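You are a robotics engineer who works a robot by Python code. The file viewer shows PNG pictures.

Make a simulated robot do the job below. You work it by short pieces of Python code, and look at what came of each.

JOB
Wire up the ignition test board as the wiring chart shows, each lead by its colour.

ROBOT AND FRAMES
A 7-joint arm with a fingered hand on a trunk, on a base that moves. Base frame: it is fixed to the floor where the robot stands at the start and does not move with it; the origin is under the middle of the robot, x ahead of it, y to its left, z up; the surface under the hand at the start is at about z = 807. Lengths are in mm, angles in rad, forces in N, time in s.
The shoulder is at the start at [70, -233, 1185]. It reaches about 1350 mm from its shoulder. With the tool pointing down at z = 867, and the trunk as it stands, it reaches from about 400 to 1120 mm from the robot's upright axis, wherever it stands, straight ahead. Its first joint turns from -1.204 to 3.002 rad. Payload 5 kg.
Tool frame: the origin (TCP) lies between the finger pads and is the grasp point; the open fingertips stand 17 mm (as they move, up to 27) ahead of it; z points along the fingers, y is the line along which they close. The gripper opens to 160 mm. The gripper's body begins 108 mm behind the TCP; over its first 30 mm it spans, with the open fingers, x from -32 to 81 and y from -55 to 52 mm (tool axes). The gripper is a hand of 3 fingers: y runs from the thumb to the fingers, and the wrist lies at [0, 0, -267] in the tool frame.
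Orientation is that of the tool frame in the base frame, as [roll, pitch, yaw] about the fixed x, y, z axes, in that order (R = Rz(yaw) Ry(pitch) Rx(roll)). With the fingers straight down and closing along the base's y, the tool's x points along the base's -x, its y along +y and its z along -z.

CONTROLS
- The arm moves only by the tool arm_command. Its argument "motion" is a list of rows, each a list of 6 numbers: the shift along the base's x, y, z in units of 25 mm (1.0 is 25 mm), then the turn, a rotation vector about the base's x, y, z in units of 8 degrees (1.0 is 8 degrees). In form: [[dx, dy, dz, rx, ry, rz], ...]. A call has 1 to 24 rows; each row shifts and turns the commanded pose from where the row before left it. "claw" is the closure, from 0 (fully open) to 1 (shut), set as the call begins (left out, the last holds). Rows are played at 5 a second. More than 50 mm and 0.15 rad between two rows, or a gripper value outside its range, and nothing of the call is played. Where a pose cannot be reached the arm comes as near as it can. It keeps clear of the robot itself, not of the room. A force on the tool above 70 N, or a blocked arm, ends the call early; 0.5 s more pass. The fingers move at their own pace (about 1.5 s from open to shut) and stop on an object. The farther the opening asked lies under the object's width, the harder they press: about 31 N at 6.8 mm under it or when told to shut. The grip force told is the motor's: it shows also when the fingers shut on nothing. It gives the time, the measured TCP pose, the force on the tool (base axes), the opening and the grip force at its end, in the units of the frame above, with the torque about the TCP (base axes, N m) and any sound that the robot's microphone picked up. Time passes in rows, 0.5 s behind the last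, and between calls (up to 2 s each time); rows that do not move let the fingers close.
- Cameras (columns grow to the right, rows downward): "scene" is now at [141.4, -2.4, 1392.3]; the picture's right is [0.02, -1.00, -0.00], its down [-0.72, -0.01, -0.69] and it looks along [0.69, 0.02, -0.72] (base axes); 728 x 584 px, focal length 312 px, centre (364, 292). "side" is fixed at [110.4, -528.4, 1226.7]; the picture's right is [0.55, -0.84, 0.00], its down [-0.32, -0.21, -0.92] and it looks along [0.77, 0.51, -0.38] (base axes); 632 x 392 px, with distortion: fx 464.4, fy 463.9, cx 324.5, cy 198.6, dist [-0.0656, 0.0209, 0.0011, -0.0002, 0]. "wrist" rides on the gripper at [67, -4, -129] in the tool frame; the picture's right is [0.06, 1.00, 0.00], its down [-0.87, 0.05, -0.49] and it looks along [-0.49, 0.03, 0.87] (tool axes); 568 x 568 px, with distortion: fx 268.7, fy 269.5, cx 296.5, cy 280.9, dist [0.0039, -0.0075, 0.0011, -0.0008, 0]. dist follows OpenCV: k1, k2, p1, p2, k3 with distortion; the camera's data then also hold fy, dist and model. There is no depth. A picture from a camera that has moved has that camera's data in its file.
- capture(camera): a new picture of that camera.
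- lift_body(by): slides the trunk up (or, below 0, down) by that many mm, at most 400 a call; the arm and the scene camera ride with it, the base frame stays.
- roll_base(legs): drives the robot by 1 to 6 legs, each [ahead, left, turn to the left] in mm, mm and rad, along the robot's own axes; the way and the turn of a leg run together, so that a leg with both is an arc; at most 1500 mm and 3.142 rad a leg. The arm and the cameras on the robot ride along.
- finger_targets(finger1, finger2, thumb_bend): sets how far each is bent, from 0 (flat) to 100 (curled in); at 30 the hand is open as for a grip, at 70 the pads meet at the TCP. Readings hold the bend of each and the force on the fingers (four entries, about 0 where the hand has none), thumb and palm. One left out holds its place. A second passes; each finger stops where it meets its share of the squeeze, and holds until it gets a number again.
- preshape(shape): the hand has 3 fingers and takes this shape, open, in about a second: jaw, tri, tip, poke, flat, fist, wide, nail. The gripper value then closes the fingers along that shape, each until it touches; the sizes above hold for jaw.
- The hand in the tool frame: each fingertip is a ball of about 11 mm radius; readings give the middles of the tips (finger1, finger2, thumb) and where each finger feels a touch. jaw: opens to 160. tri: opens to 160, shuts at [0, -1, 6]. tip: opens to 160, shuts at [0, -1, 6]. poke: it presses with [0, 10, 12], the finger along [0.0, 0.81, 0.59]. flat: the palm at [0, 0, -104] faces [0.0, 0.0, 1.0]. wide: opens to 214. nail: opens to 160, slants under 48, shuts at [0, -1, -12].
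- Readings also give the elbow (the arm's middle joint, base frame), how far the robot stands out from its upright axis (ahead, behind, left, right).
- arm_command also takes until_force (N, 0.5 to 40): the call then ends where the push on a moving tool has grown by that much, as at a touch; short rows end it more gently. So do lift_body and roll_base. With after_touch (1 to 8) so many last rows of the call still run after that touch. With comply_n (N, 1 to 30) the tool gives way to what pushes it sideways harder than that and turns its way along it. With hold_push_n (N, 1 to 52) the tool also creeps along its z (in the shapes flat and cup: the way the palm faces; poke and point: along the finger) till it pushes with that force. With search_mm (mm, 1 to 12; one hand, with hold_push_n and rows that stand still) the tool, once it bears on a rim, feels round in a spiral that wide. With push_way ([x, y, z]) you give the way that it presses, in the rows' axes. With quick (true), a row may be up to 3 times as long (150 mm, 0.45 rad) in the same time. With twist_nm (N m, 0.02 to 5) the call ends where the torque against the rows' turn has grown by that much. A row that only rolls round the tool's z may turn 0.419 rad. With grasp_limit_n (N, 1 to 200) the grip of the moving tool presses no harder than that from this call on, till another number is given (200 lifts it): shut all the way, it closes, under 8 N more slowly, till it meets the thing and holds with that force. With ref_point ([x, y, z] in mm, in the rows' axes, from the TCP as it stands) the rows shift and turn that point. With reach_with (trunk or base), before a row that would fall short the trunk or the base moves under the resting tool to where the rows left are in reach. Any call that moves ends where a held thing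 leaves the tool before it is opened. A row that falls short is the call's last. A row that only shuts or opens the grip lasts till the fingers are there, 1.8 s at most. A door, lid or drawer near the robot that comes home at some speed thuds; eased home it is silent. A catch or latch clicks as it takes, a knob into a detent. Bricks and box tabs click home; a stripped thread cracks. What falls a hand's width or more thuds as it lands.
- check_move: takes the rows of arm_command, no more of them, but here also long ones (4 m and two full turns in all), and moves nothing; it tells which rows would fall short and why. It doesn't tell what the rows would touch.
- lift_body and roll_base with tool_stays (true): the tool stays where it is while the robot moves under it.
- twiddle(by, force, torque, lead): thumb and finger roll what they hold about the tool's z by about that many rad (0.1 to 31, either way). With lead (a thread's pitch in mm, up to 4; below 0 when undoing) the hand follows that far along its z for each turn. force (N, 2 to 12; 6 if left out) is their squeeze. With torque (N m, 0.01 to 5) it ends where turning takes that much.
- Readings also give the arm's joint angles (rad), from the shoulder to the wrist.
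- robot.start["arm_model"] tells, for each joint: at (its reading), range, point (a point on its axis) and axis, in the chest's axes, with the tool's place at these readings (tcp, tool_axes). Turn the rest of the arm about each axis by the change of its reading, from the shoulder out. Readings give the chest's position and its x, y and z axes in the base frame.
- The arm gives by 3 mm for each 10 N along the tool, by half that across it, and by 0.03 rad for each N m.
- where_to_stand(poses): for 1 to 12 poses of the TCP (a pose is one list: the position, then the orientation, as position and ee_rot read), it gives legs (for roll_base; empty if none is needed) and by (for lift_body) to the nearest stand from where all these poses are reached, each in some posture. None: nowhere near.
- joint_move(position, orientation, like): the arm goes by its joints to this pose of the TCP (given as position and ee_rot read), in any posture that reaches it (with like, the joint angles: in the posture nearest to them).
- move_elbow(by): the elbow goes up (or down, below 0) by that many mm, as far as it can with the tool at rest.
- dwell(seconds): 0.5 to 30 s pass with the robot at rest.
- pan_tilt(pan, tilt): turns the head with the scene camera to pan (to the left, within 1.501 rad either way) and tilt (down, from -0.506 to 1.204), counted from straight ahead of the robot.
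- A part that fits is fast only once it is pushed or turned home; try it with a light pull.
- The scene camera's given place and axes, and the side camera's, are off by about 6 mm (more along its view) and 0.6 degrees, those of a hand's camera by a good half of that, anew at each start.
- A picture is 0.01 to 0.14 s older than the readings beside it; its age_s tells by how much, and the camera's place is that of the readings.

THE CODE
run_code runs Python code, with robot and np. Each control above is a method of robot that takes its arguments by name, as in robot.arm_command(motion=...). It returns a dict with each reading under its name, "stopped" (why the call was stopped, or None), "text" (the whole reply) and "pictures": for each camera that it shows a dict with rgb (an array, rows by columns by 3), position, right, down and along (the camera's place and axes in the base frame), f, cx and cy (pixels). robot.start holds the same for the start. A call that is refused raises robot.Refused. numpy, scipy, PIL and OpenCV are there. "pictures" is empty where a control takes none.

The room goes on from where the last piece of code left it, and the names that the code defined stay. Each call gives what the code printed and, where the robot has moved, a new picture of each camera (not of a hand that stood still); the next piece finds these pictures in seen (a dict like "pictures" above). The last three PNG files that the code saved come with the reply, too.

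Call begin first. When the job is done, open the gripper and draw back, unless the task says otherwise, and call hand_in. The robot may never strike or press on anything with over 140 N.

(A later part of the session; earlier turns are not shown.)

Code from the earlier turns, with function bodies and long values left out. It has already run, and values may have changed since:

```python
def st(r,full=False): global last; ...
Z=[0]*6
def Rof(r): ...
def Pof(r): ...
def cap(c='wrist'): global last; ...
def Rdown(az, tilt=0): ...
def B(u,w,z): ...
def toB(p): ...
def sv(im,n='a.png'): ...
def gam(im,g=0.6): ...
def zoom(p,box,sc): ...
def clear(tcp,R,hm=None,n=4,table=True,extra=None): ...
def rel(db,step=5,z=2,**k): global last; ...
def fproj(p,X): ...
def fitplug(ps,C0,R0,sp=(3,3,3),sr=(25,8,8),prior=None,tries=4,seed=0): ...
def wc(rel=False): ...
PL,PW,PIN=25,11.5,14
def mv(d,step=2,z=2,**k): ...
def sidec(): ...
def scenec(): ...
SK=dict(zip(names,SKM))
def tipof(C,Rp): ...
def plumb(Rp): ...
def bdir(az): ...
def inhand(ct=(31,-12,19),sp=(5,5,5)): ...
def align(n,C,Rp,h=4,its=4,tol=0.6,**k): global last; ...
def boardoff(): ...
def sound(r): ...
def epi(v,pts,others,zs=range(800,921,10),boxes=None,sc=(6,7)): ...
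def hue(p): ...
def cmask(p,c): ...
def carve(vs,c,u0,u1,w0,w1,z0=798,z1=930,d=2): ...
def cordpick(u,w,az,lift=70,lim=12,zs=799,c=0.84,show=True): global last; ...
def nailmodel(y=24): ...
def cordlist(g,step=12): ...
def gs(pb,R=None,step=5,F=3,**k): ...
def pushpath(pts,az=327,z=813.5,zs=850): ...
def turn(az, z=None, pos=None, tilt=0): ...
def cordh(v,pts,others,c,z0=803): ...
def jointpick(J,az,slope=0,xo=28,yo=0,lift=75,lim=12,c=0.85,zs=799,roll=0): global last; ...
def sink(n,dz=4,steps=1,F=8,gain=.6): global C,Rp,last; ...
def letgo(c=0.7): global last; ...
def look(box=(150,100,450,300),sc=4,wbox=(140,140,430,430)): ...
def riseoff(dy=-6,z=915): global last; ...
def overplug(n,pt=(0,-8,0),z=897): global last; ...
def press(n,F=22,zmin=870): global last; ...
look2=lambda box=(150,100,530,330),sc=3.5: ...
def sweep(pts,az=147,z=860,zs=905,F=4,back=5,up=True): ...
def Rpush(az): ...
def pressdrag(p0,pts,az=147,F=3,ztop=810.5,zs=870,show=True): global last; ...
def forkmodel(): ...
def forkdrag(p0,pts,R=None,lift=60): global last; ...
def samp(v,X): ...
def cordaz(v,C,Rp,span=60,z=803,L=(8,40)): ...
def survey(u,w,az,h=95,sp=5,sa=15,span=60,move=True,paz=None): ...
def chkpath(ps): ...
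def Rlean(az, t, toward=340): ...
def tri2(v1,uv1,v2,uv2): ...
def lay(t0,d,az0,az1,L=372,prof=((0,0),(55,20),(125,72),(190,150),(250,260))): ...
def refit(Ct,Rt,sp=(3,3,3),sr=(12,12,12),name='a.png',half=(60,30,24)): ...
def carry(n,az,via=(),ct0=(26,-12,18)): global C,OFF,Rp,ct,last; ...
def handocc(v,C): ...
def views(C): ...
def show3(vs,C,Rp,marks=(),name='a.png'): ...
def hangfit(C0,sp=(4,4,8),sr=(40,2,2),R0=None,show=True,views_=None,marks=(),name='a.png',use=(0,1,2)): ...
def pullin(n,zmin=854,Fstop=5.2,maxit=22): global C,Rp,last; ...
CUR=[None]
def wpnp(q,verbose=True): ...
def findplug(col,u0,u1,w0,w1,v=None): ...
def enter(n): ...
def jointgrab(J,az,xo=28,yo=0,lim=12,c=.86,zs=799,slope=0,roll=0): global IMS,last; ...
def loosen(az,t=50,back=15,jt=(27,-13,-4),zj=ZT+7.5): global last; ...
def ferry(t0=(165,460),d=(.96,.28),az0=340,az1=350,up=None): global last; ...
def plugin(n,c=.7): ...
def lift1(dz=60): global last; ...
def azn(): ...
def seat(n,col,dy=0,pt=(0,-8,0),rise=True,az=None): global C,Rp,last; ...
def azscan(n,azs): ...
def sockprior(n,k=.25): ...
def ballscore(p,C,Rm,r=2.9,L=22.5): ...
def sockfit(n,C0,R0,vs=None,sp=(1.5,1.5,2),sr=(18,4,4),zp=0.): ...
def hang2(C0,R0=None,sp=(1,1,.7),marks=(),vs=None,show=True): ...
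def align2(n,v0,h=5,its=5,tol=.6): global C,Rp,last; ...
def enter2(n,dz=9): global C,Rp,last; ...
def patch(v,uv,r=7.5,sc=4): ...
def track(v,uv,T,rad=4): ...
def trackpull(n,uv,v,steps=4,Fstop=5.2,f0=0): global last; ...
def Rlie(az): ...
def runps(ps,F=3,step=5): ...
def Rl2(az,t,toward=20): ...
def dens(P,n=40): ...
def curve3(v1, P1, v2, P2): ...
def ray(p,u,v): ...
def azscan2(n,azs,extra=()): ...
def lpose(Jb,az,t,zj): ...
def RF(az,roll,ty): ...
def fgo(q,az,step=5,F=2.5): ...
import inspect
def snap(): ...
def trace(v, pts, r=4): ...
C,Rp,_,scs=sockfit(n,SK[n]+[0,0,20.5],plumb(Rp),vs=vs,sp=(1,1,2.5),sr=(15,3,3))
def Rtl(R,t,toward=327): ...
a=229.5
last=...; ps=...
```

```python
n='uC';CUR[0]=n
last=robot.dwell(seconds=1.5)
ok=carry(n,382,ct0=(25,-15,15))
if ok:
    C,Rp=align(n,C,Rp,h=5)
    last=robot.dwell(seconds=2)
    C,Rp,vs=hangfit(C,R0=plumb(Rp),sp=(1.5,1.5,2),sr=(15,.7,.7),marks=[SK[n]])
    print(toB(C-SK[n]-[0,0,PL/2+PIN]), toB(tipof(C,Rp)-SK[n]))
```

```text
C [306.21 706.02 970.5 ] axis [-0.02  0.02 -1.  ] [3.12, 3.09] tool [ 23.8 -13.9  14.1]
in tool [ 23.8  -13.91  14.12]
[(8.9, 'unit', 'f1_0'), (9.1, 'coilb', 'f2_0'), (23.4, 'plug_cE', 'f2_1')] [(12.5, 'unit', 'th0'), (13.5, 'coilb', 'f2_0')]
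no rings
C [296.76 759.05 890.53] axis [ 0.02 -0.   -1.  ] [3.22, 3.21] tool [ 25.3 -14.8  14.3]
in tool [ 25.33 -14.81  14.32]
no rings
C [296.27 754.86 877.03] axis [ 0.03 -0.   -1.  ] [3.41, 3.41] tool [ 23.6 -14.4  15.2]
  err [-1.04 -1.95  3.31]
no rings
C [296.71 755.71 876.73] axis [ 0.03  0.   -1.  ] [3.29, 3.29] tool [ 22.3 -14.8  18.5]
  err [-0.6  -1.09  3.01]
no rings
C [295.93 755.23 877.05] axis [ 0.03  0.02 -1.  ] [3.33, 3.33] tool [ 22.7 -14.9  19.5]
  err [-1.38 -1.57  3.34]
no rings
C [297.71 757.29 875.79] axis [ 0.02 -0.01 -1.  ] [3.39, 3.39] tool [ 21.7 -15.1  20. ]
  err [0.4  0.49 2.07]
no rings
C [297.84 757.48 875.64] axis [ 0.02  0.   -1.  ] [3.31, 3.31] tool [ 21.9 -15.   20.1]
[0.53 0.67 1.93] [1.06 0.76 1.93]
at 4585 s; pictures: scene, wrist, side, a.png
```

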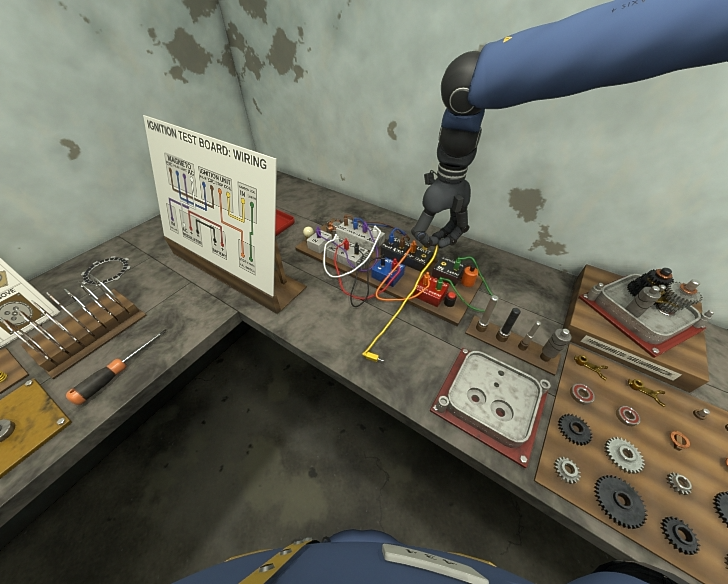

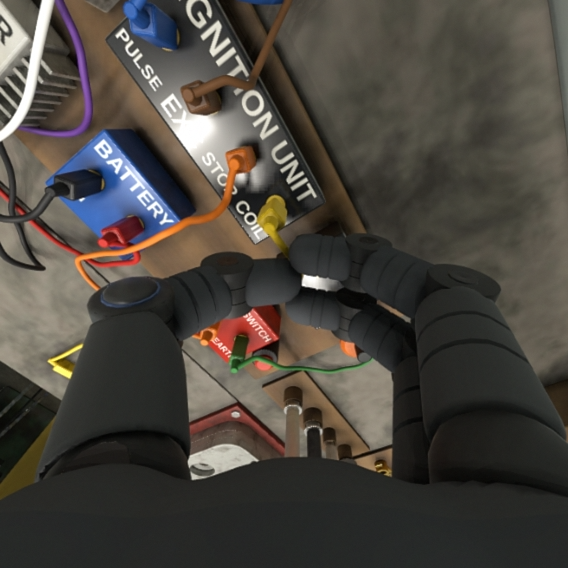

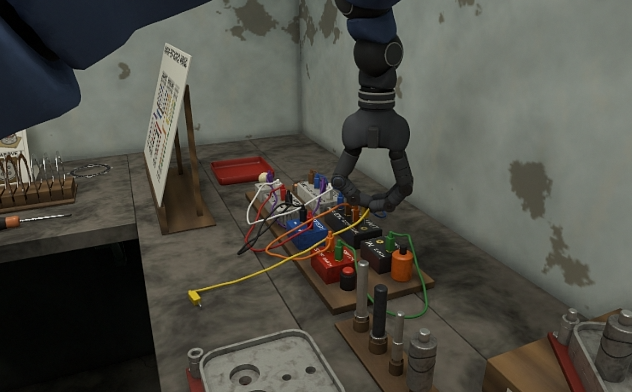

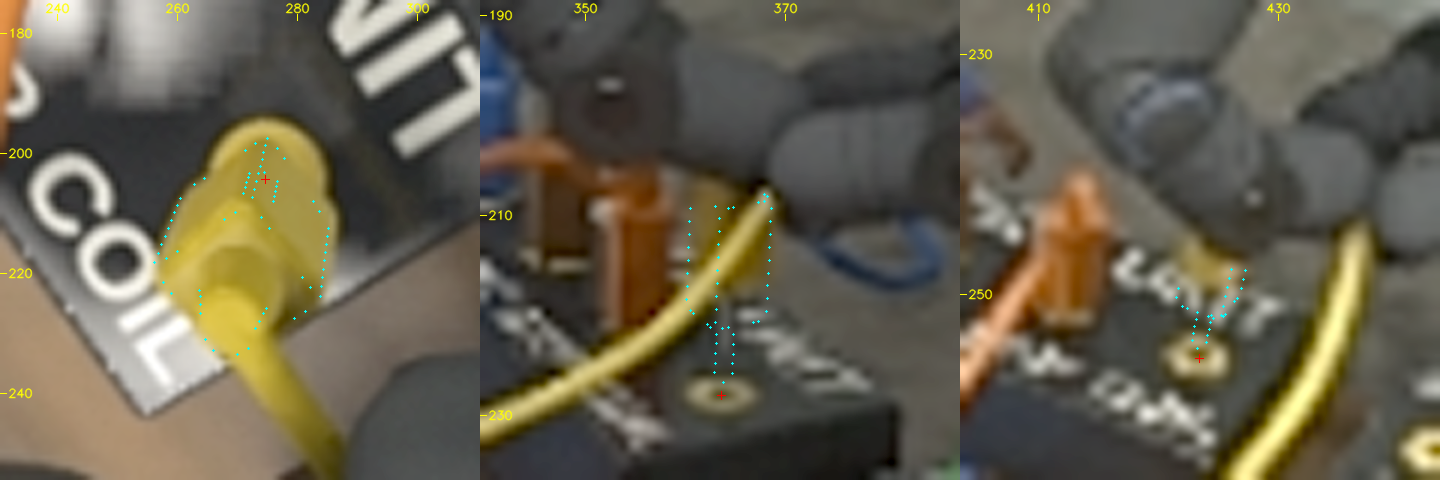

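```python
def arcfit(q,x,half=62,r0=6.6):
    up=-q['down'].copy();a0=np.arctan2(up[1],up[0]);an=a0+np.radians(np.linspace(-half,half,33));rr=np.arange(4.4,10.01,.1);d=np.stack([np.cos(an),np.sin(an),0*an],1);c=x.copy()
    for it in range(4):
        im=samp(q,c+d[:,None]*rr[None,:,None]).astype(float);y=np.minimum(im[...,0],im[...,1]*1.15)-im[...,2]
        g=-(y[:,2:]-y[:,:-2]);gg=np.clip(g-g.max(1,keepdims=True)*.5,0,None);r=(gg*rr[1:-1]).sum(1)/(gg.sum(1)+1e-9);ok=g.max(1)>3;w=ok*1.
        for j in range(4):
            s_=np.linalg.lstsq(d[:,:2]*w[:,None],(r-r0)*w,rcond=None)[0];e=r-r0-d[:,:2]@s_;w=ok/(1+(e/.2)**2)
        c=c+[s_[0],s_[1],0]
    return c,int((np.abs(e)<.25).sum())
def wview(n,**k):
    q=wc();c,m=arcfit(q,SK[n],**k);d=SK[n]-c
    if m<14 or np.linalg.norm(d)>4: print('arc poor',m,d);return q
    q=dict(q);q['position']=q['position']+d;q['occ']=q['occ']+np.r_[d,0];print('arc',m,toB(d)[:2]);return q
def wfit(n,zt,R0,**k):
    global C,Rp
    q=wview(n,**k);q0=wc(True)
    C0=Pof(last)+Rof(last)@np.array(zt)+(q['position']-q0['position'])*[1,1,0];sp=np.array([1.5,1.5,.3])
    C,Rp,scs=fitplug([q],C0,plumb(R0),sp=sp,sr=(15,.8,.8),tries=3,prior=lambda C,Rm:-.15*ballscore(q,C,Rm)+.05*(((C-C0)/sp)**2).sum(1))
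    print('C',toB(C),'axis',toB(Rp[:,0]),scs,'tip err',toB(C+Rp[:,0]*26.5-SK[n]),'top',toB(C-Rp[:,0]*22.5-SK[n]))
    show3([q,handocc(sidec(),C),handocc(scenec(),C)],C,Rp,[SK[n],C-Rp[:,0]*22.5]);return q
# radius of a free ring, for the arc fit
print(Rof(last).T@(wc()['position']-wc(True)['position']))
q=wfit(n,(24.3,-14.3,14.2),Rp)
```

```text
[-1.04  1.67  0.05]
arc 33 [ 0.31 -0.14]
C [299.51 759.25 881.56] axis [-0.01  0.   -1.  ] [4.34, 4.34, 4.34] tip err [1.98 2.48 7.85] top [ 2.39  2.41 56.84]
at 4585 s; pictures: a.png
```

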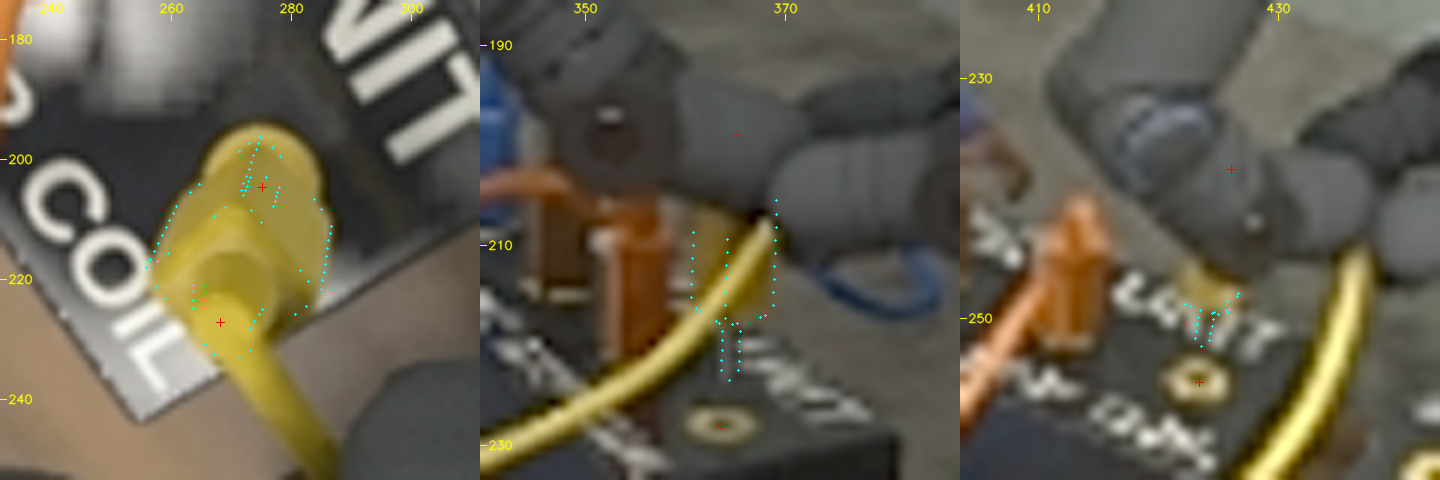

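```python
ZTOOL=(24.3,-14.3,14.2)
def walign(n,h=4.5,its=6,tol=.55,**k):
    global last
    for i in range(its):
        d=SK[n]+[0,0,h+26.5]-C
        if i>0:
            if np.linalg.norm(d[:2])<tol: break
            d*=.65
            if -2<d[2]<1: d[2]=0
        mv(d,step=2,z=7);q=wfit(n,ZTOOL,Rp,**k)
    return q
q=walign(n)
```

```text
arc 33 [0.79 0.79]
C [297.46 757.74 880.48] axis [ 0.    0.03 -1.  ] [4.47, 4.46, 4.46] tip err [0.28 1.63 6.77] top [ 0.04  0.35 55.76]
arc 33 [0.45 0.55]
C [296.74 755.84 879.3 ] axis [-0.    0.01 -1.  ] [4.78, 4.78, 4.78] tip err [-0.57 -0.79  5.59] top [-0.57 -1.12 54.59]
arc 33 [0.47 0.51]
C [296.78 755.82 879.29] axis [ 0.    0.01 -1.  ] [4.88, 4.88, 4.88] tip err [-0.52 -0.76  5.58] top [-0.55 -1.17 54.58]
arc 33 [ 0.55 -0.05]
C [297.4  757.04 880.15] axis [ 0.    0.01 -1.  ] [4.41, 4.41, 4.41] tip err [0.11 0.62 6.44] top [ 0.07 -0.09 55.43]
at 4594 s; pictures: scene, wrist, side, a.png
```

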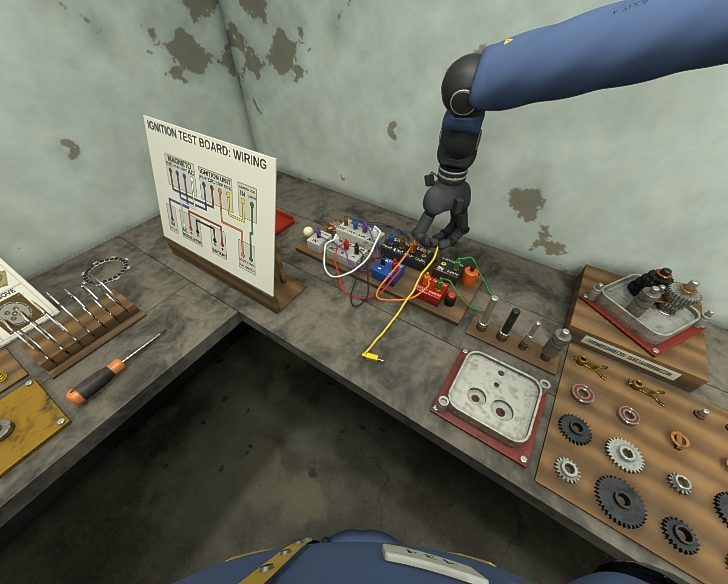

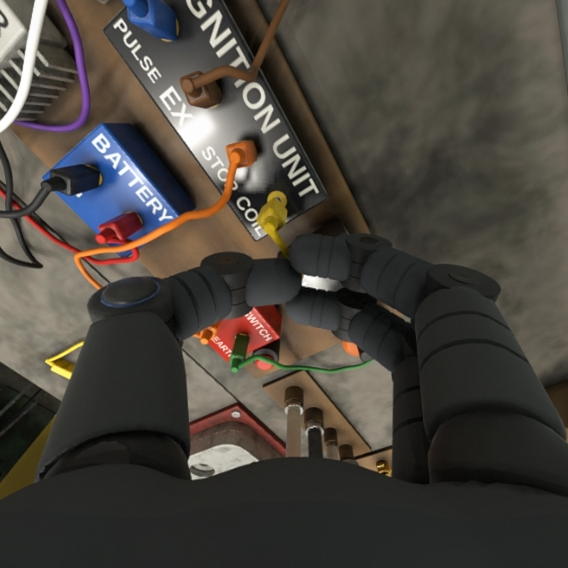

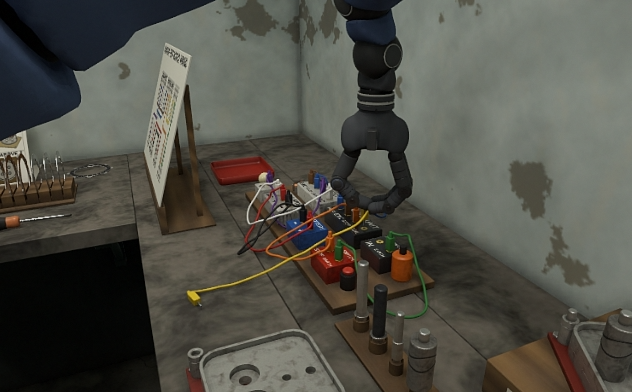

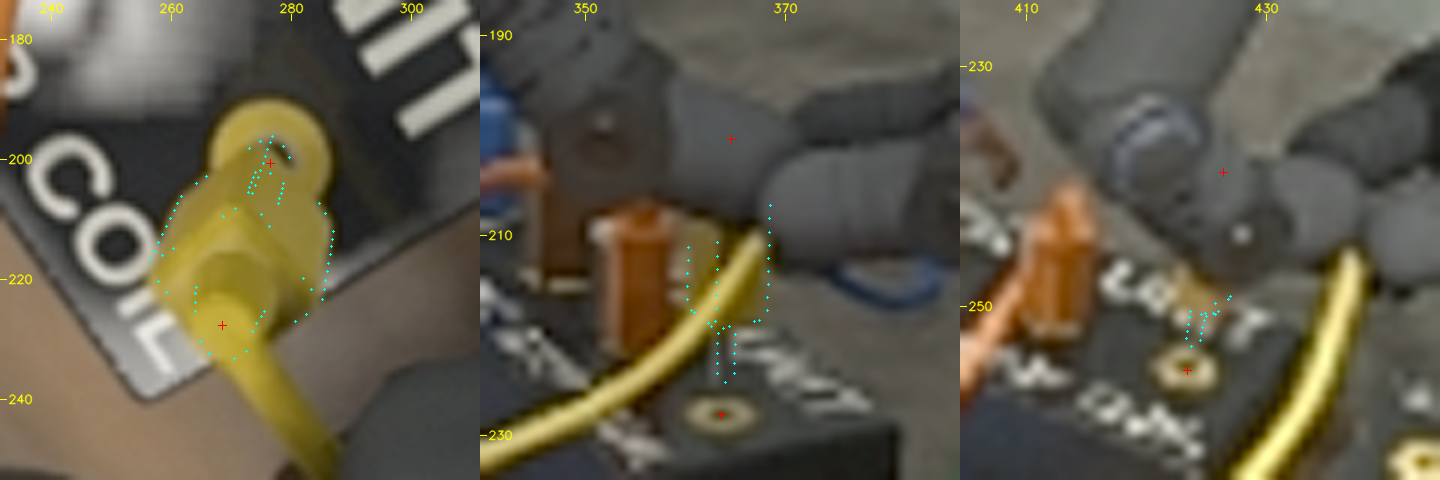

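```python
def wenter(n,dz=9,**k):
    global C,Rp,last
    e=SK[n]-C-Rp[:,0]*13;e[2]=0;e*=.5
    last=robot.arm_command(motion=[[*map(float,e[:2]/25),-.06,0,0,0]]+[[0,0,-(dz-1.5)/4/25,0,0,0]]*4+[Z]*4,until_force=4)
    return wcheck(n,**k)
def wcheck(n,z0=25.3,**k):
    global C,Rp
    q=wview(n,**k);C0=SK[n]+[0,0,z0];sp=np.array([1.5,1.5,.6])
    C,Rp,scs=fitplug([q],C0,plumb(Rp),sp=sp,sr=(15,3,3),tries=3,prior=lambda C,Rm:-.15*ballscore(q,C,Rm)+.03*(((C-C0)/sp)**2).sum(1))
    top=C-Rp[:,0]*22.5;tip=C+Rp[:,0]*26.5;print('z',Pof(last)[2],'top',toB(top-SK[n])[:2],'tip',toB(tip-SK[n]),scs,toB(np.array(last['force'])))
    show3([q,handocc(sidec(),C),handocc(scenec(),C)],C,Rp,[SK[n],top]);return q
q=wenter(n,9.5)
```

```text
arc 31 [0.05 0.5 ]
z 885.1 top [ 0.01 -0.8 ] tip [ 0.15  1.03 -1.07] [4.92, 4.92, 4.92] [ 0.04 -0.86 -0.4 ]
at 4596 s; pictures: scene, wrist, side, a.png
```

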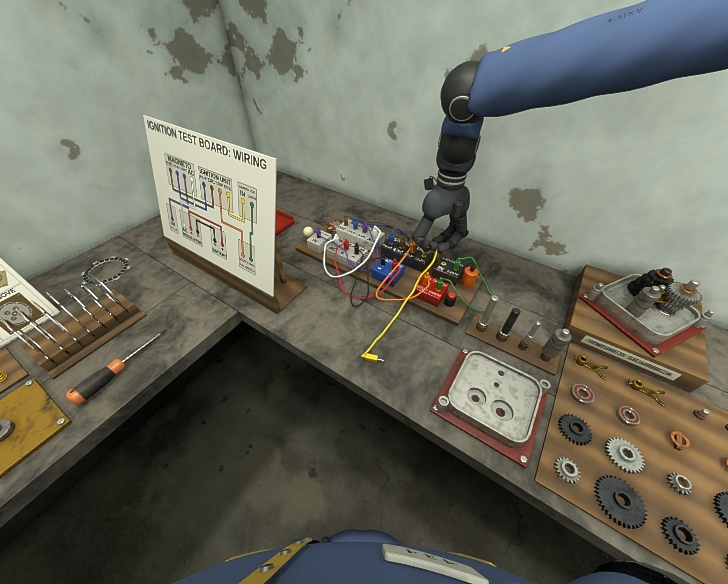

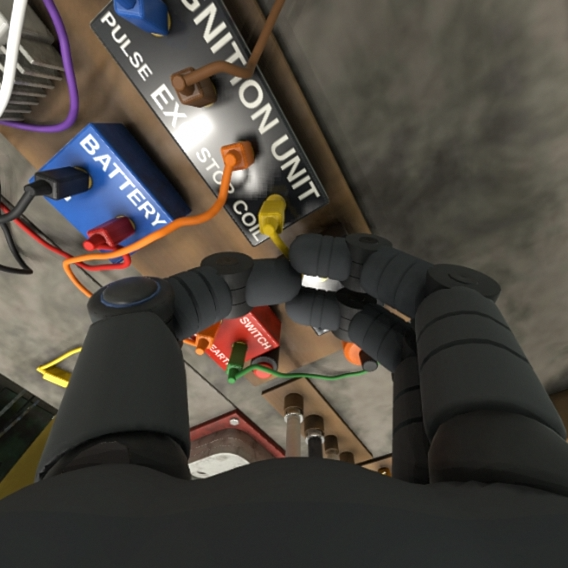

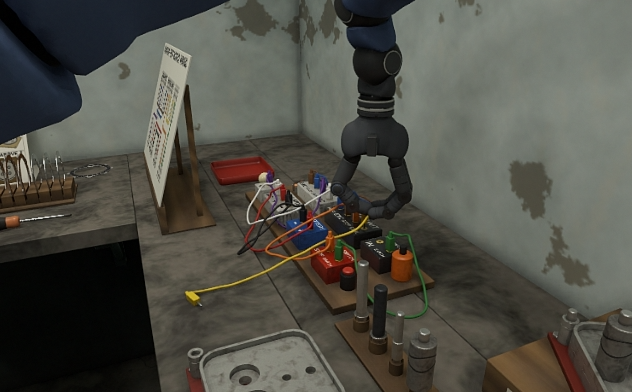

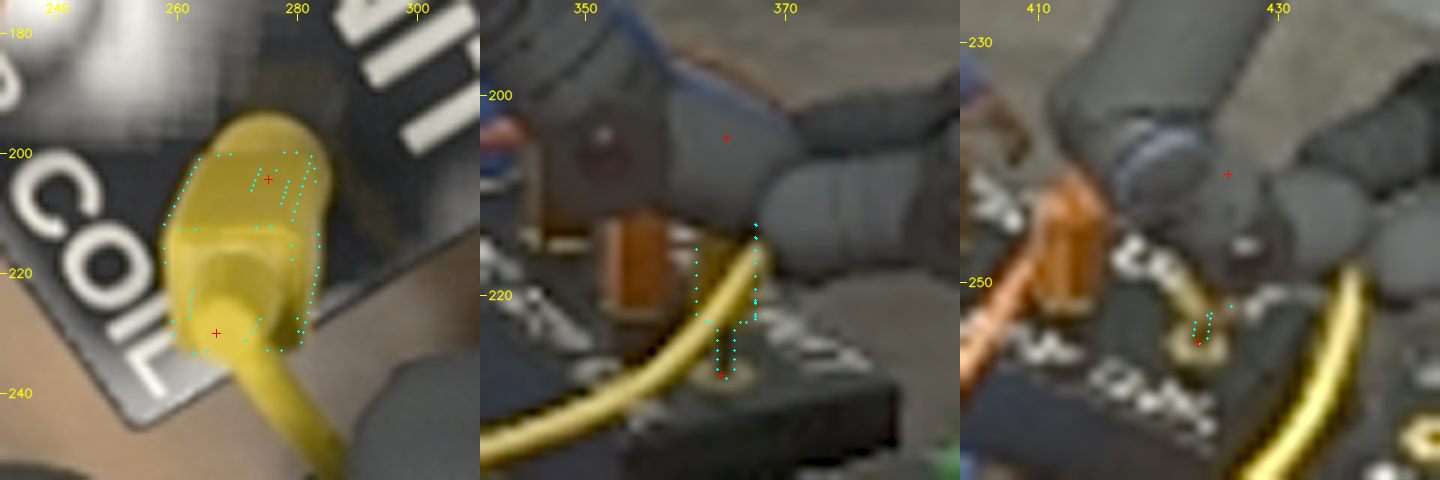

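```python
src=inspect.getsource(trackpull).replace('def trackpull','def trackpull2').replace('wpnp(wc(),False)','wview(n,half=50)')
exec(src)
v=q;uv=fproj(v,C-Rp[:,0]*22.5);print(uv)
uv,v,fz=trackpull2(n,uv,v,steps=5)
```

```text
[266.52 230.09]
arc 33 [-0.27  0.82]
z 881.1 F [ 0.2  0.1 -0.1] top [ 0.2 -0.4] uv [266.15 232.37] ncc 0.95
arc 33 [ 0.7  -0.67]
z 878.7 F [ 0.2 -0.2  0.6] top [-0.1 -0.3] uv [266.11 234.98] ncc 0.86
arc 33 [0.96 0.97]
z 874.7 F [0.1 0.1 0.5] top [0.2 1.9] uv [267.39 238.25] ncc 0.94
arc 33 [ 0.91 -0.24]
z 871.2 F [-0.  -0.2  0.7] top [-1.8  0.8] uv [269.33 244.16] ncc 0.88
arc 33 [-0.07  0.44]
z 870.0 F [ 0.2 -0.1  0.7] top [-0.8  0.4] uv [270.94 249.08] ncc 0.97
at 4602 s; pictures: scene, wrist, side, a.png
```

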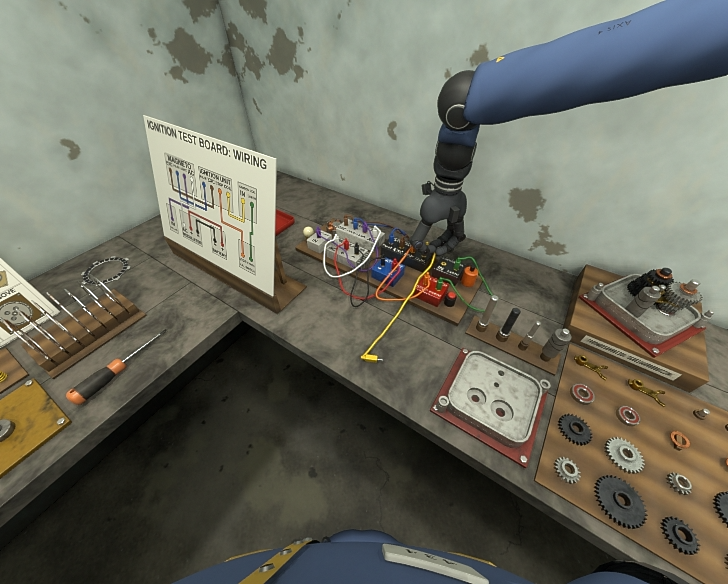

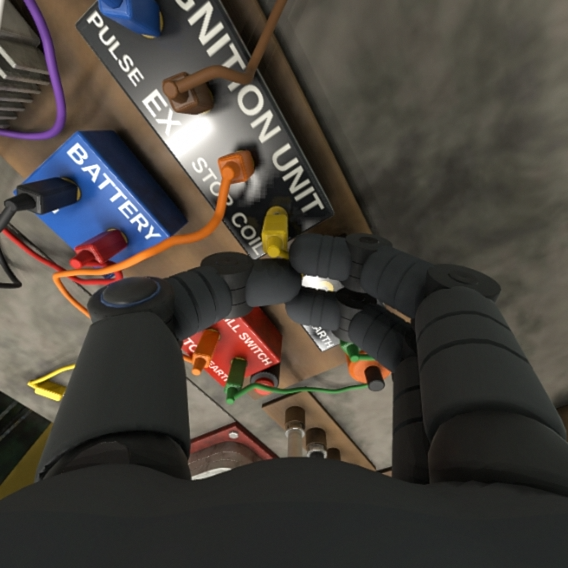

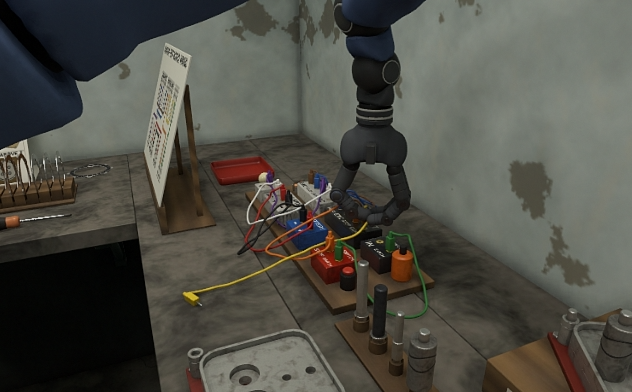

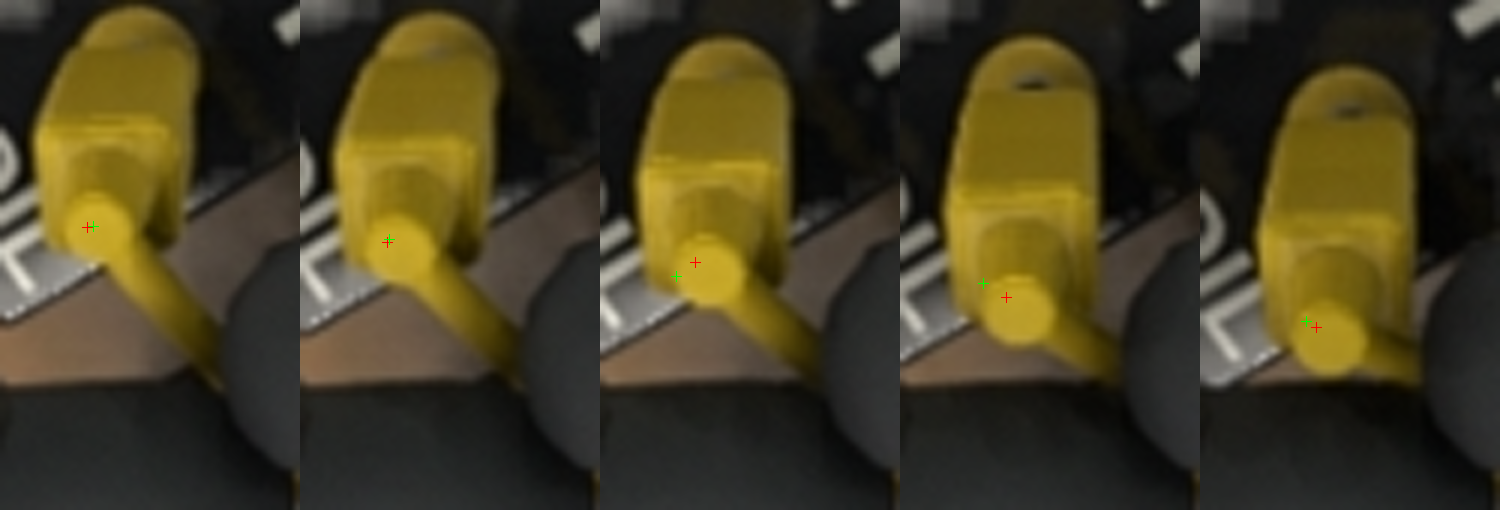

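```python
uv=np.array([273.3,250.8])
uv,v,fz=trackpull2(n,uv,v,steps=3,f0=fz)
```

```text
arc 33 [ 0.55 -0.07]
z 867.1 F [-0.3  0.   1.4] top [-3.1  1.2] uv [276.56 257.7 ] ncc 0.89
arc 33 [0.02 0.28]
z 865.3 F [-0.3  0.3  2.5] top [-0.4  1.7] uv [277.18 257.67] ncc 0.99
arc 31 [0.56 0.01]
z 863.6 F [-0.3  0.1  2.5] top [2.3 0.5] uv [275.16 257.64] ncc 0.99
at 4606 s; pictures: scene, wrist, side, a.png
```

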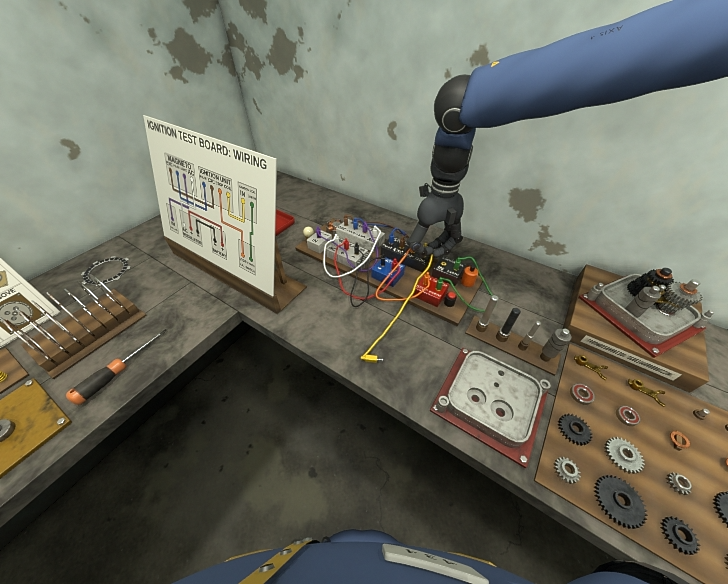

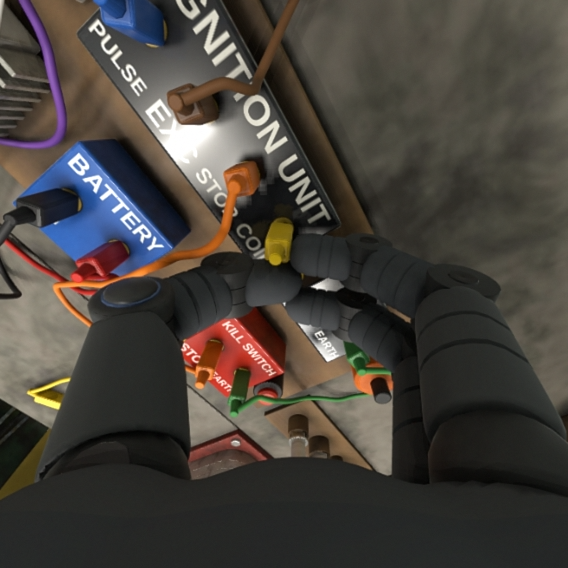

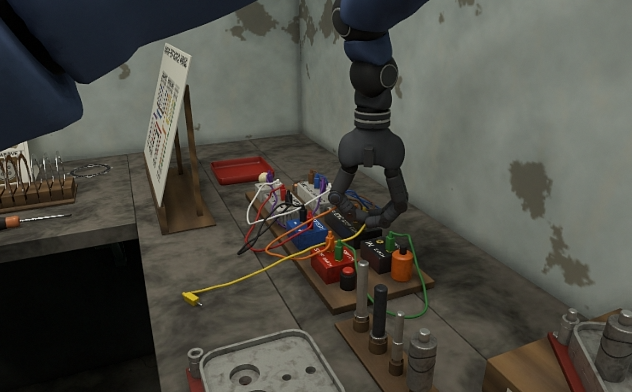

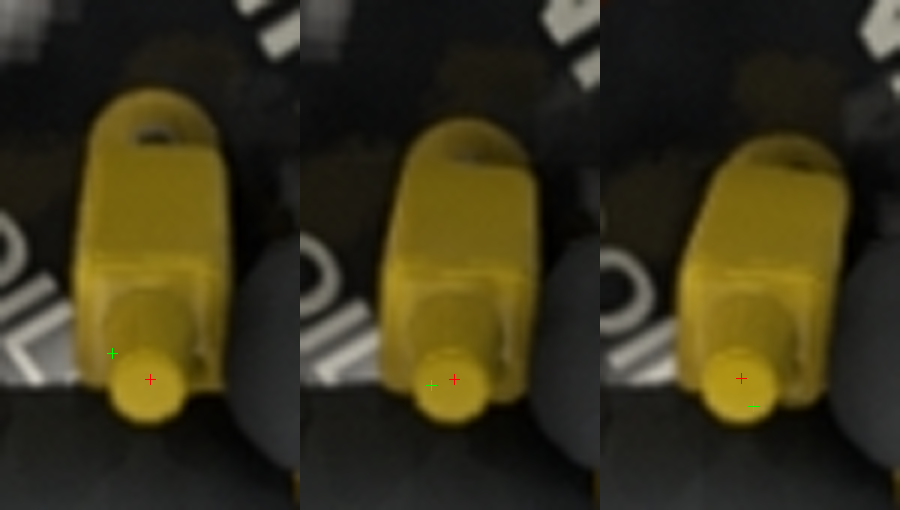

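```python
uv=np.array([274.8,258.8])
uv,v,fz=trackpull2(n,uv,v,steps=2,f0=fz,Fstop=4.2)
q=wview(n,half=45)
C,Rp,_,scs=sockfit(n,SK[n]+[0,0,20.5],plumb(Rp),vs=[q],sp=(1,1,2.5),sr=(15,3,3))
print(toB(C),toB(Rp[:,0]),scs,'top',toB(C-Rp[:,0]*22.5-SK[n]),'tip',toB(C+Rp[:,0]*26.5-SK[n]))
show3([q,handocc(sidec(),C),handocc(scenec(),C)],C,Rp,[SK[n]],'c.png')
```

```text
arc 32 [ 0.31 -0.33]
z 860.4 F [-0.5  0.2  4. ] top [-0.1  1.3] uv [276.41 260.75] ncc 0.98
arc 31 [0.49 0.99]
z 859.1 F [-0.6  0.6  5.5] top [-1.5  0.1] uv [276.7  263.03] ncc 0.99
arc 33 [0.47 0.96]
[298.13 758.17 872.44] [-0.01 -0.03 -1.  ] [5.35, 5.35] top [ 1.03  1.94 47.72] tip [ 0.57  0.67 -1.26]
at 4608 s; pictures: scene, wrist, side, a.png, c.png
```

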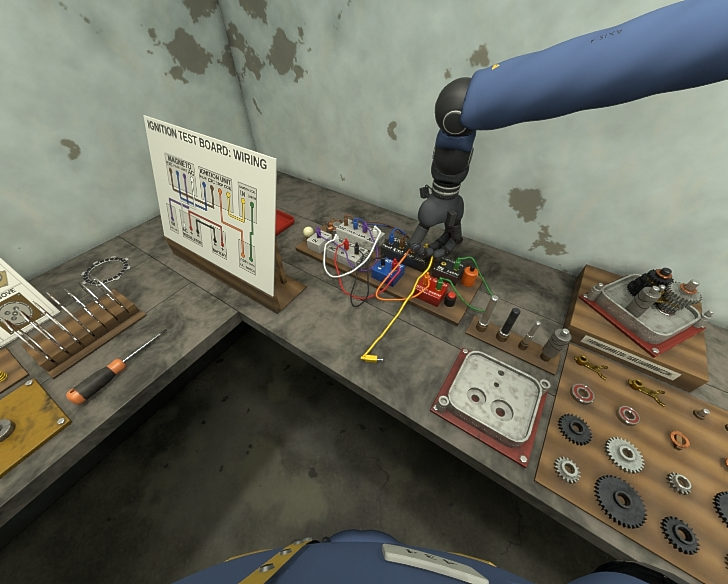

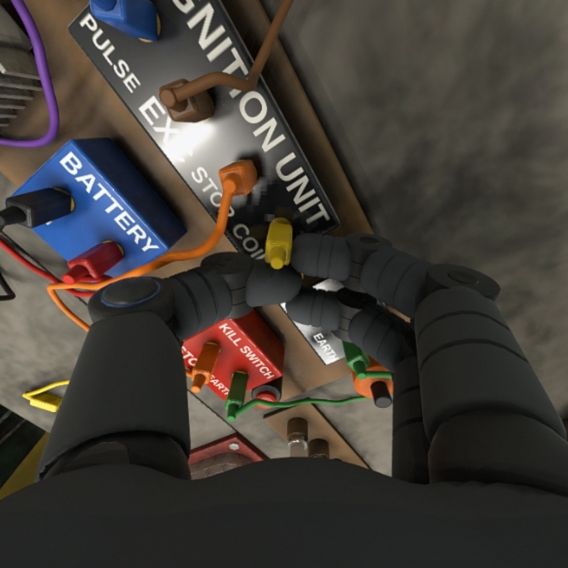

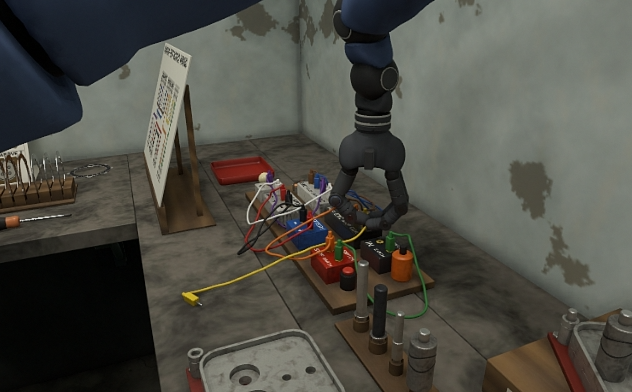

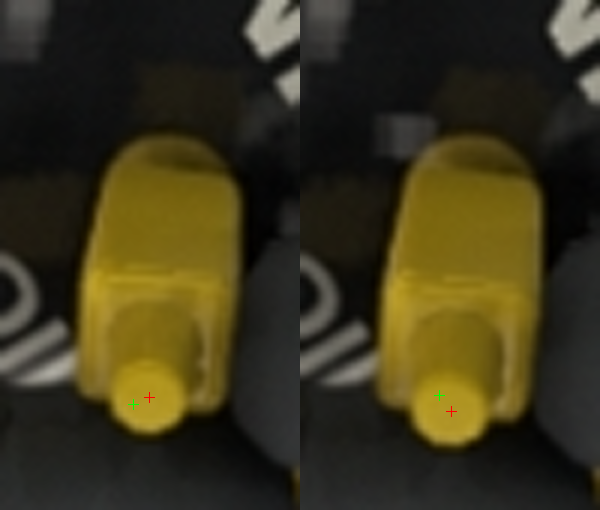

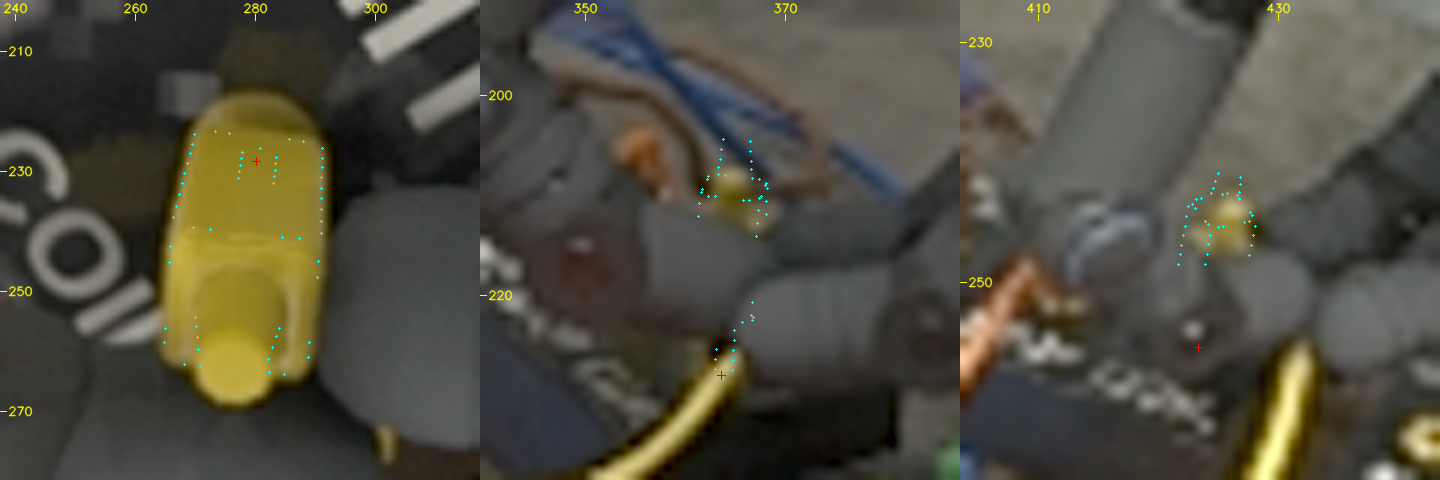

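```python
letgo(.75);sv(gam(zoom(cap(),(120,160,420,420),3),.7),'b.png')
vs=[wview(n,half=45),handocc(sidec(),C),handocc(scenec(),C)]
C,Rp,_,scs=sockfit(n,SK[n]+[0,0,19],plumb(Rp),vs=vs,sp=(1,1,2),sr=(15,3,3))
print(toB(C),toB(Rp[:,0]),scs,'top',toB(C-Rp[:,0]*22.5-SK[n]),'tip',toB(C+Rp[:,0]*26.5-SK[n]))
show3(vs,C,Rp,[SK[n]],'c.png')
```

```text
t 4609.7 pos [782.3, -179.0, 862.9] rot [3.14, 0.0, 0.386] F [0.3, -0.1, 1.3] T [0.01, 0.03, -0.02] w 0.0 gf 10.3 stop None
t 4611.8 pos [782.2, -179.0, 862.6] rot [3.14, 0.0, 0.386] F [-0.1, 0.9, 0.2] T [0.01, -0.01, -0.01] w 37.7 gf 0.2 stop None
[[14.5, 29.7, -11.7], [-15.2, 30.1, -12.6], [0.5, -32.0, -13.1]] [0.0, 0.0, 0.0, 0.0, 0.1, 0.0]
arc 33 [0.35 0.87]
[297.21 756.86 867.02] [ 0.02 -0.01 -1.  ] [4.13, 4.13] top [-0.44  0.34 42.3 ] tip [ 0.3  -0.29 -6.69]
at 4612 s; pictures: scene, wrist, side, b.png, c.png
```

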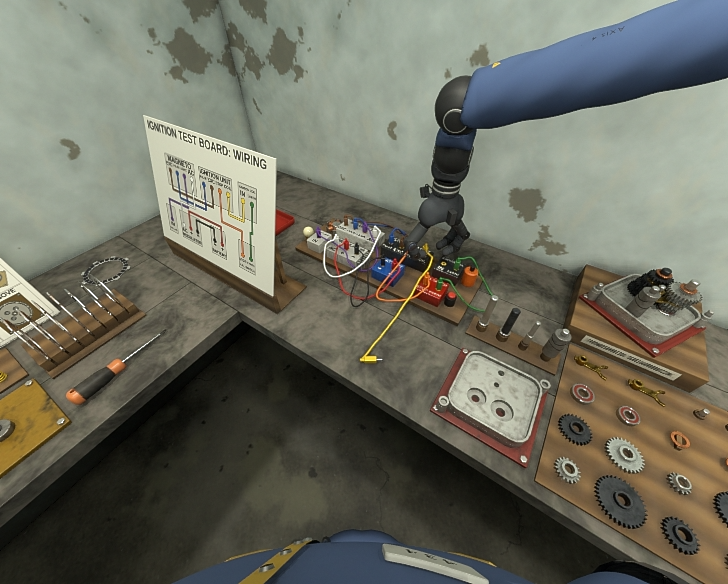

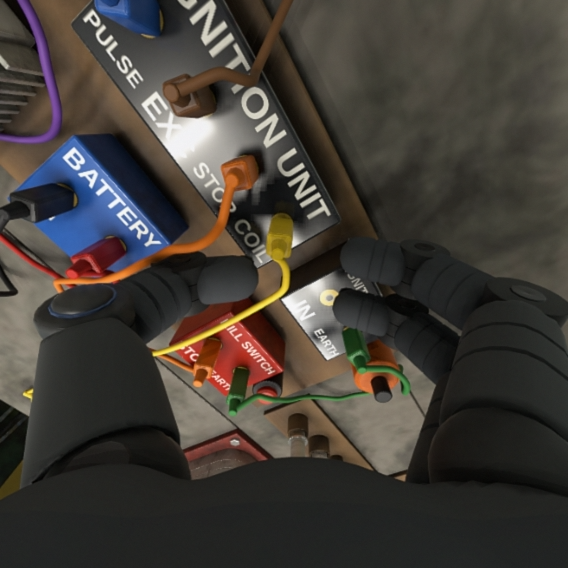

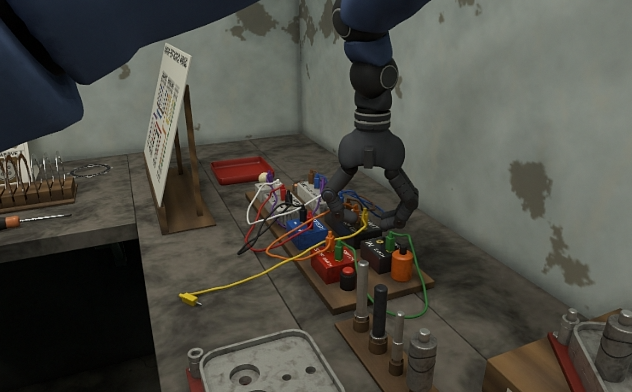

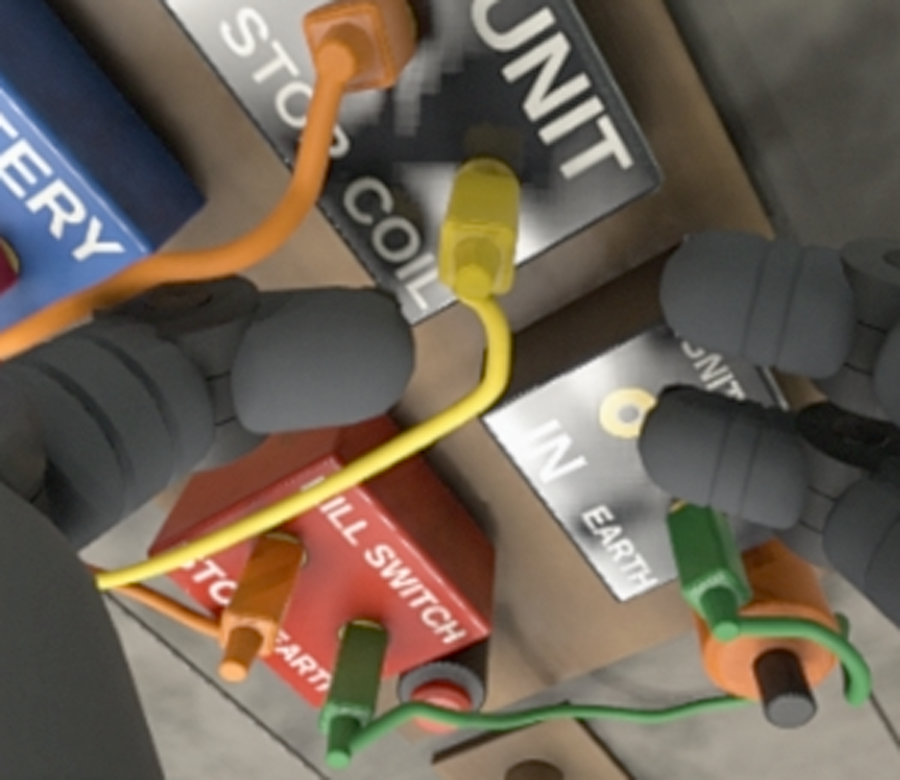

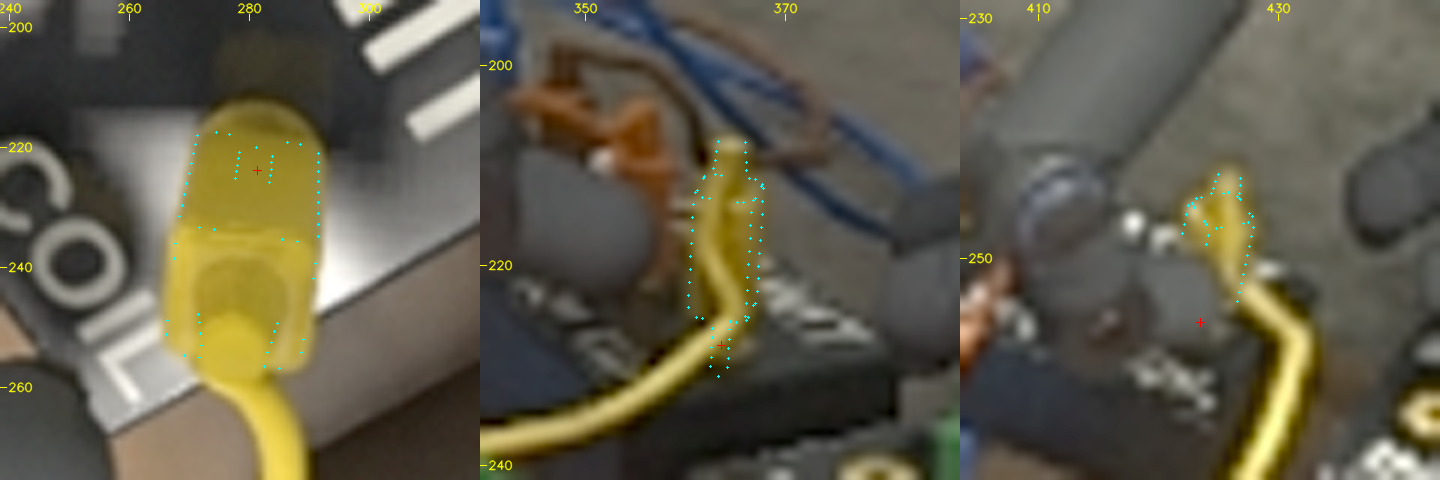

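```python
mv(-Rof(last)[:,0]*7+Rof(last)[:,1]*4+[0,0,3],step=2,until_force=2)
riseoff(0)
sv(gam(zoom(cap(),(120,140,420,400),3),.7),'b.png')
```

```text
t 4616.9 pos [776.4, -184.7, 915.0] rot [3.14, 0.0, 0.386] F [-0.8, -0.1, -0.3] T [0.01, -0.01, -0.04] w 37.7 gf 0.1 stop None
at 4617 s; pictures: scene, wrist, side, b.png
```

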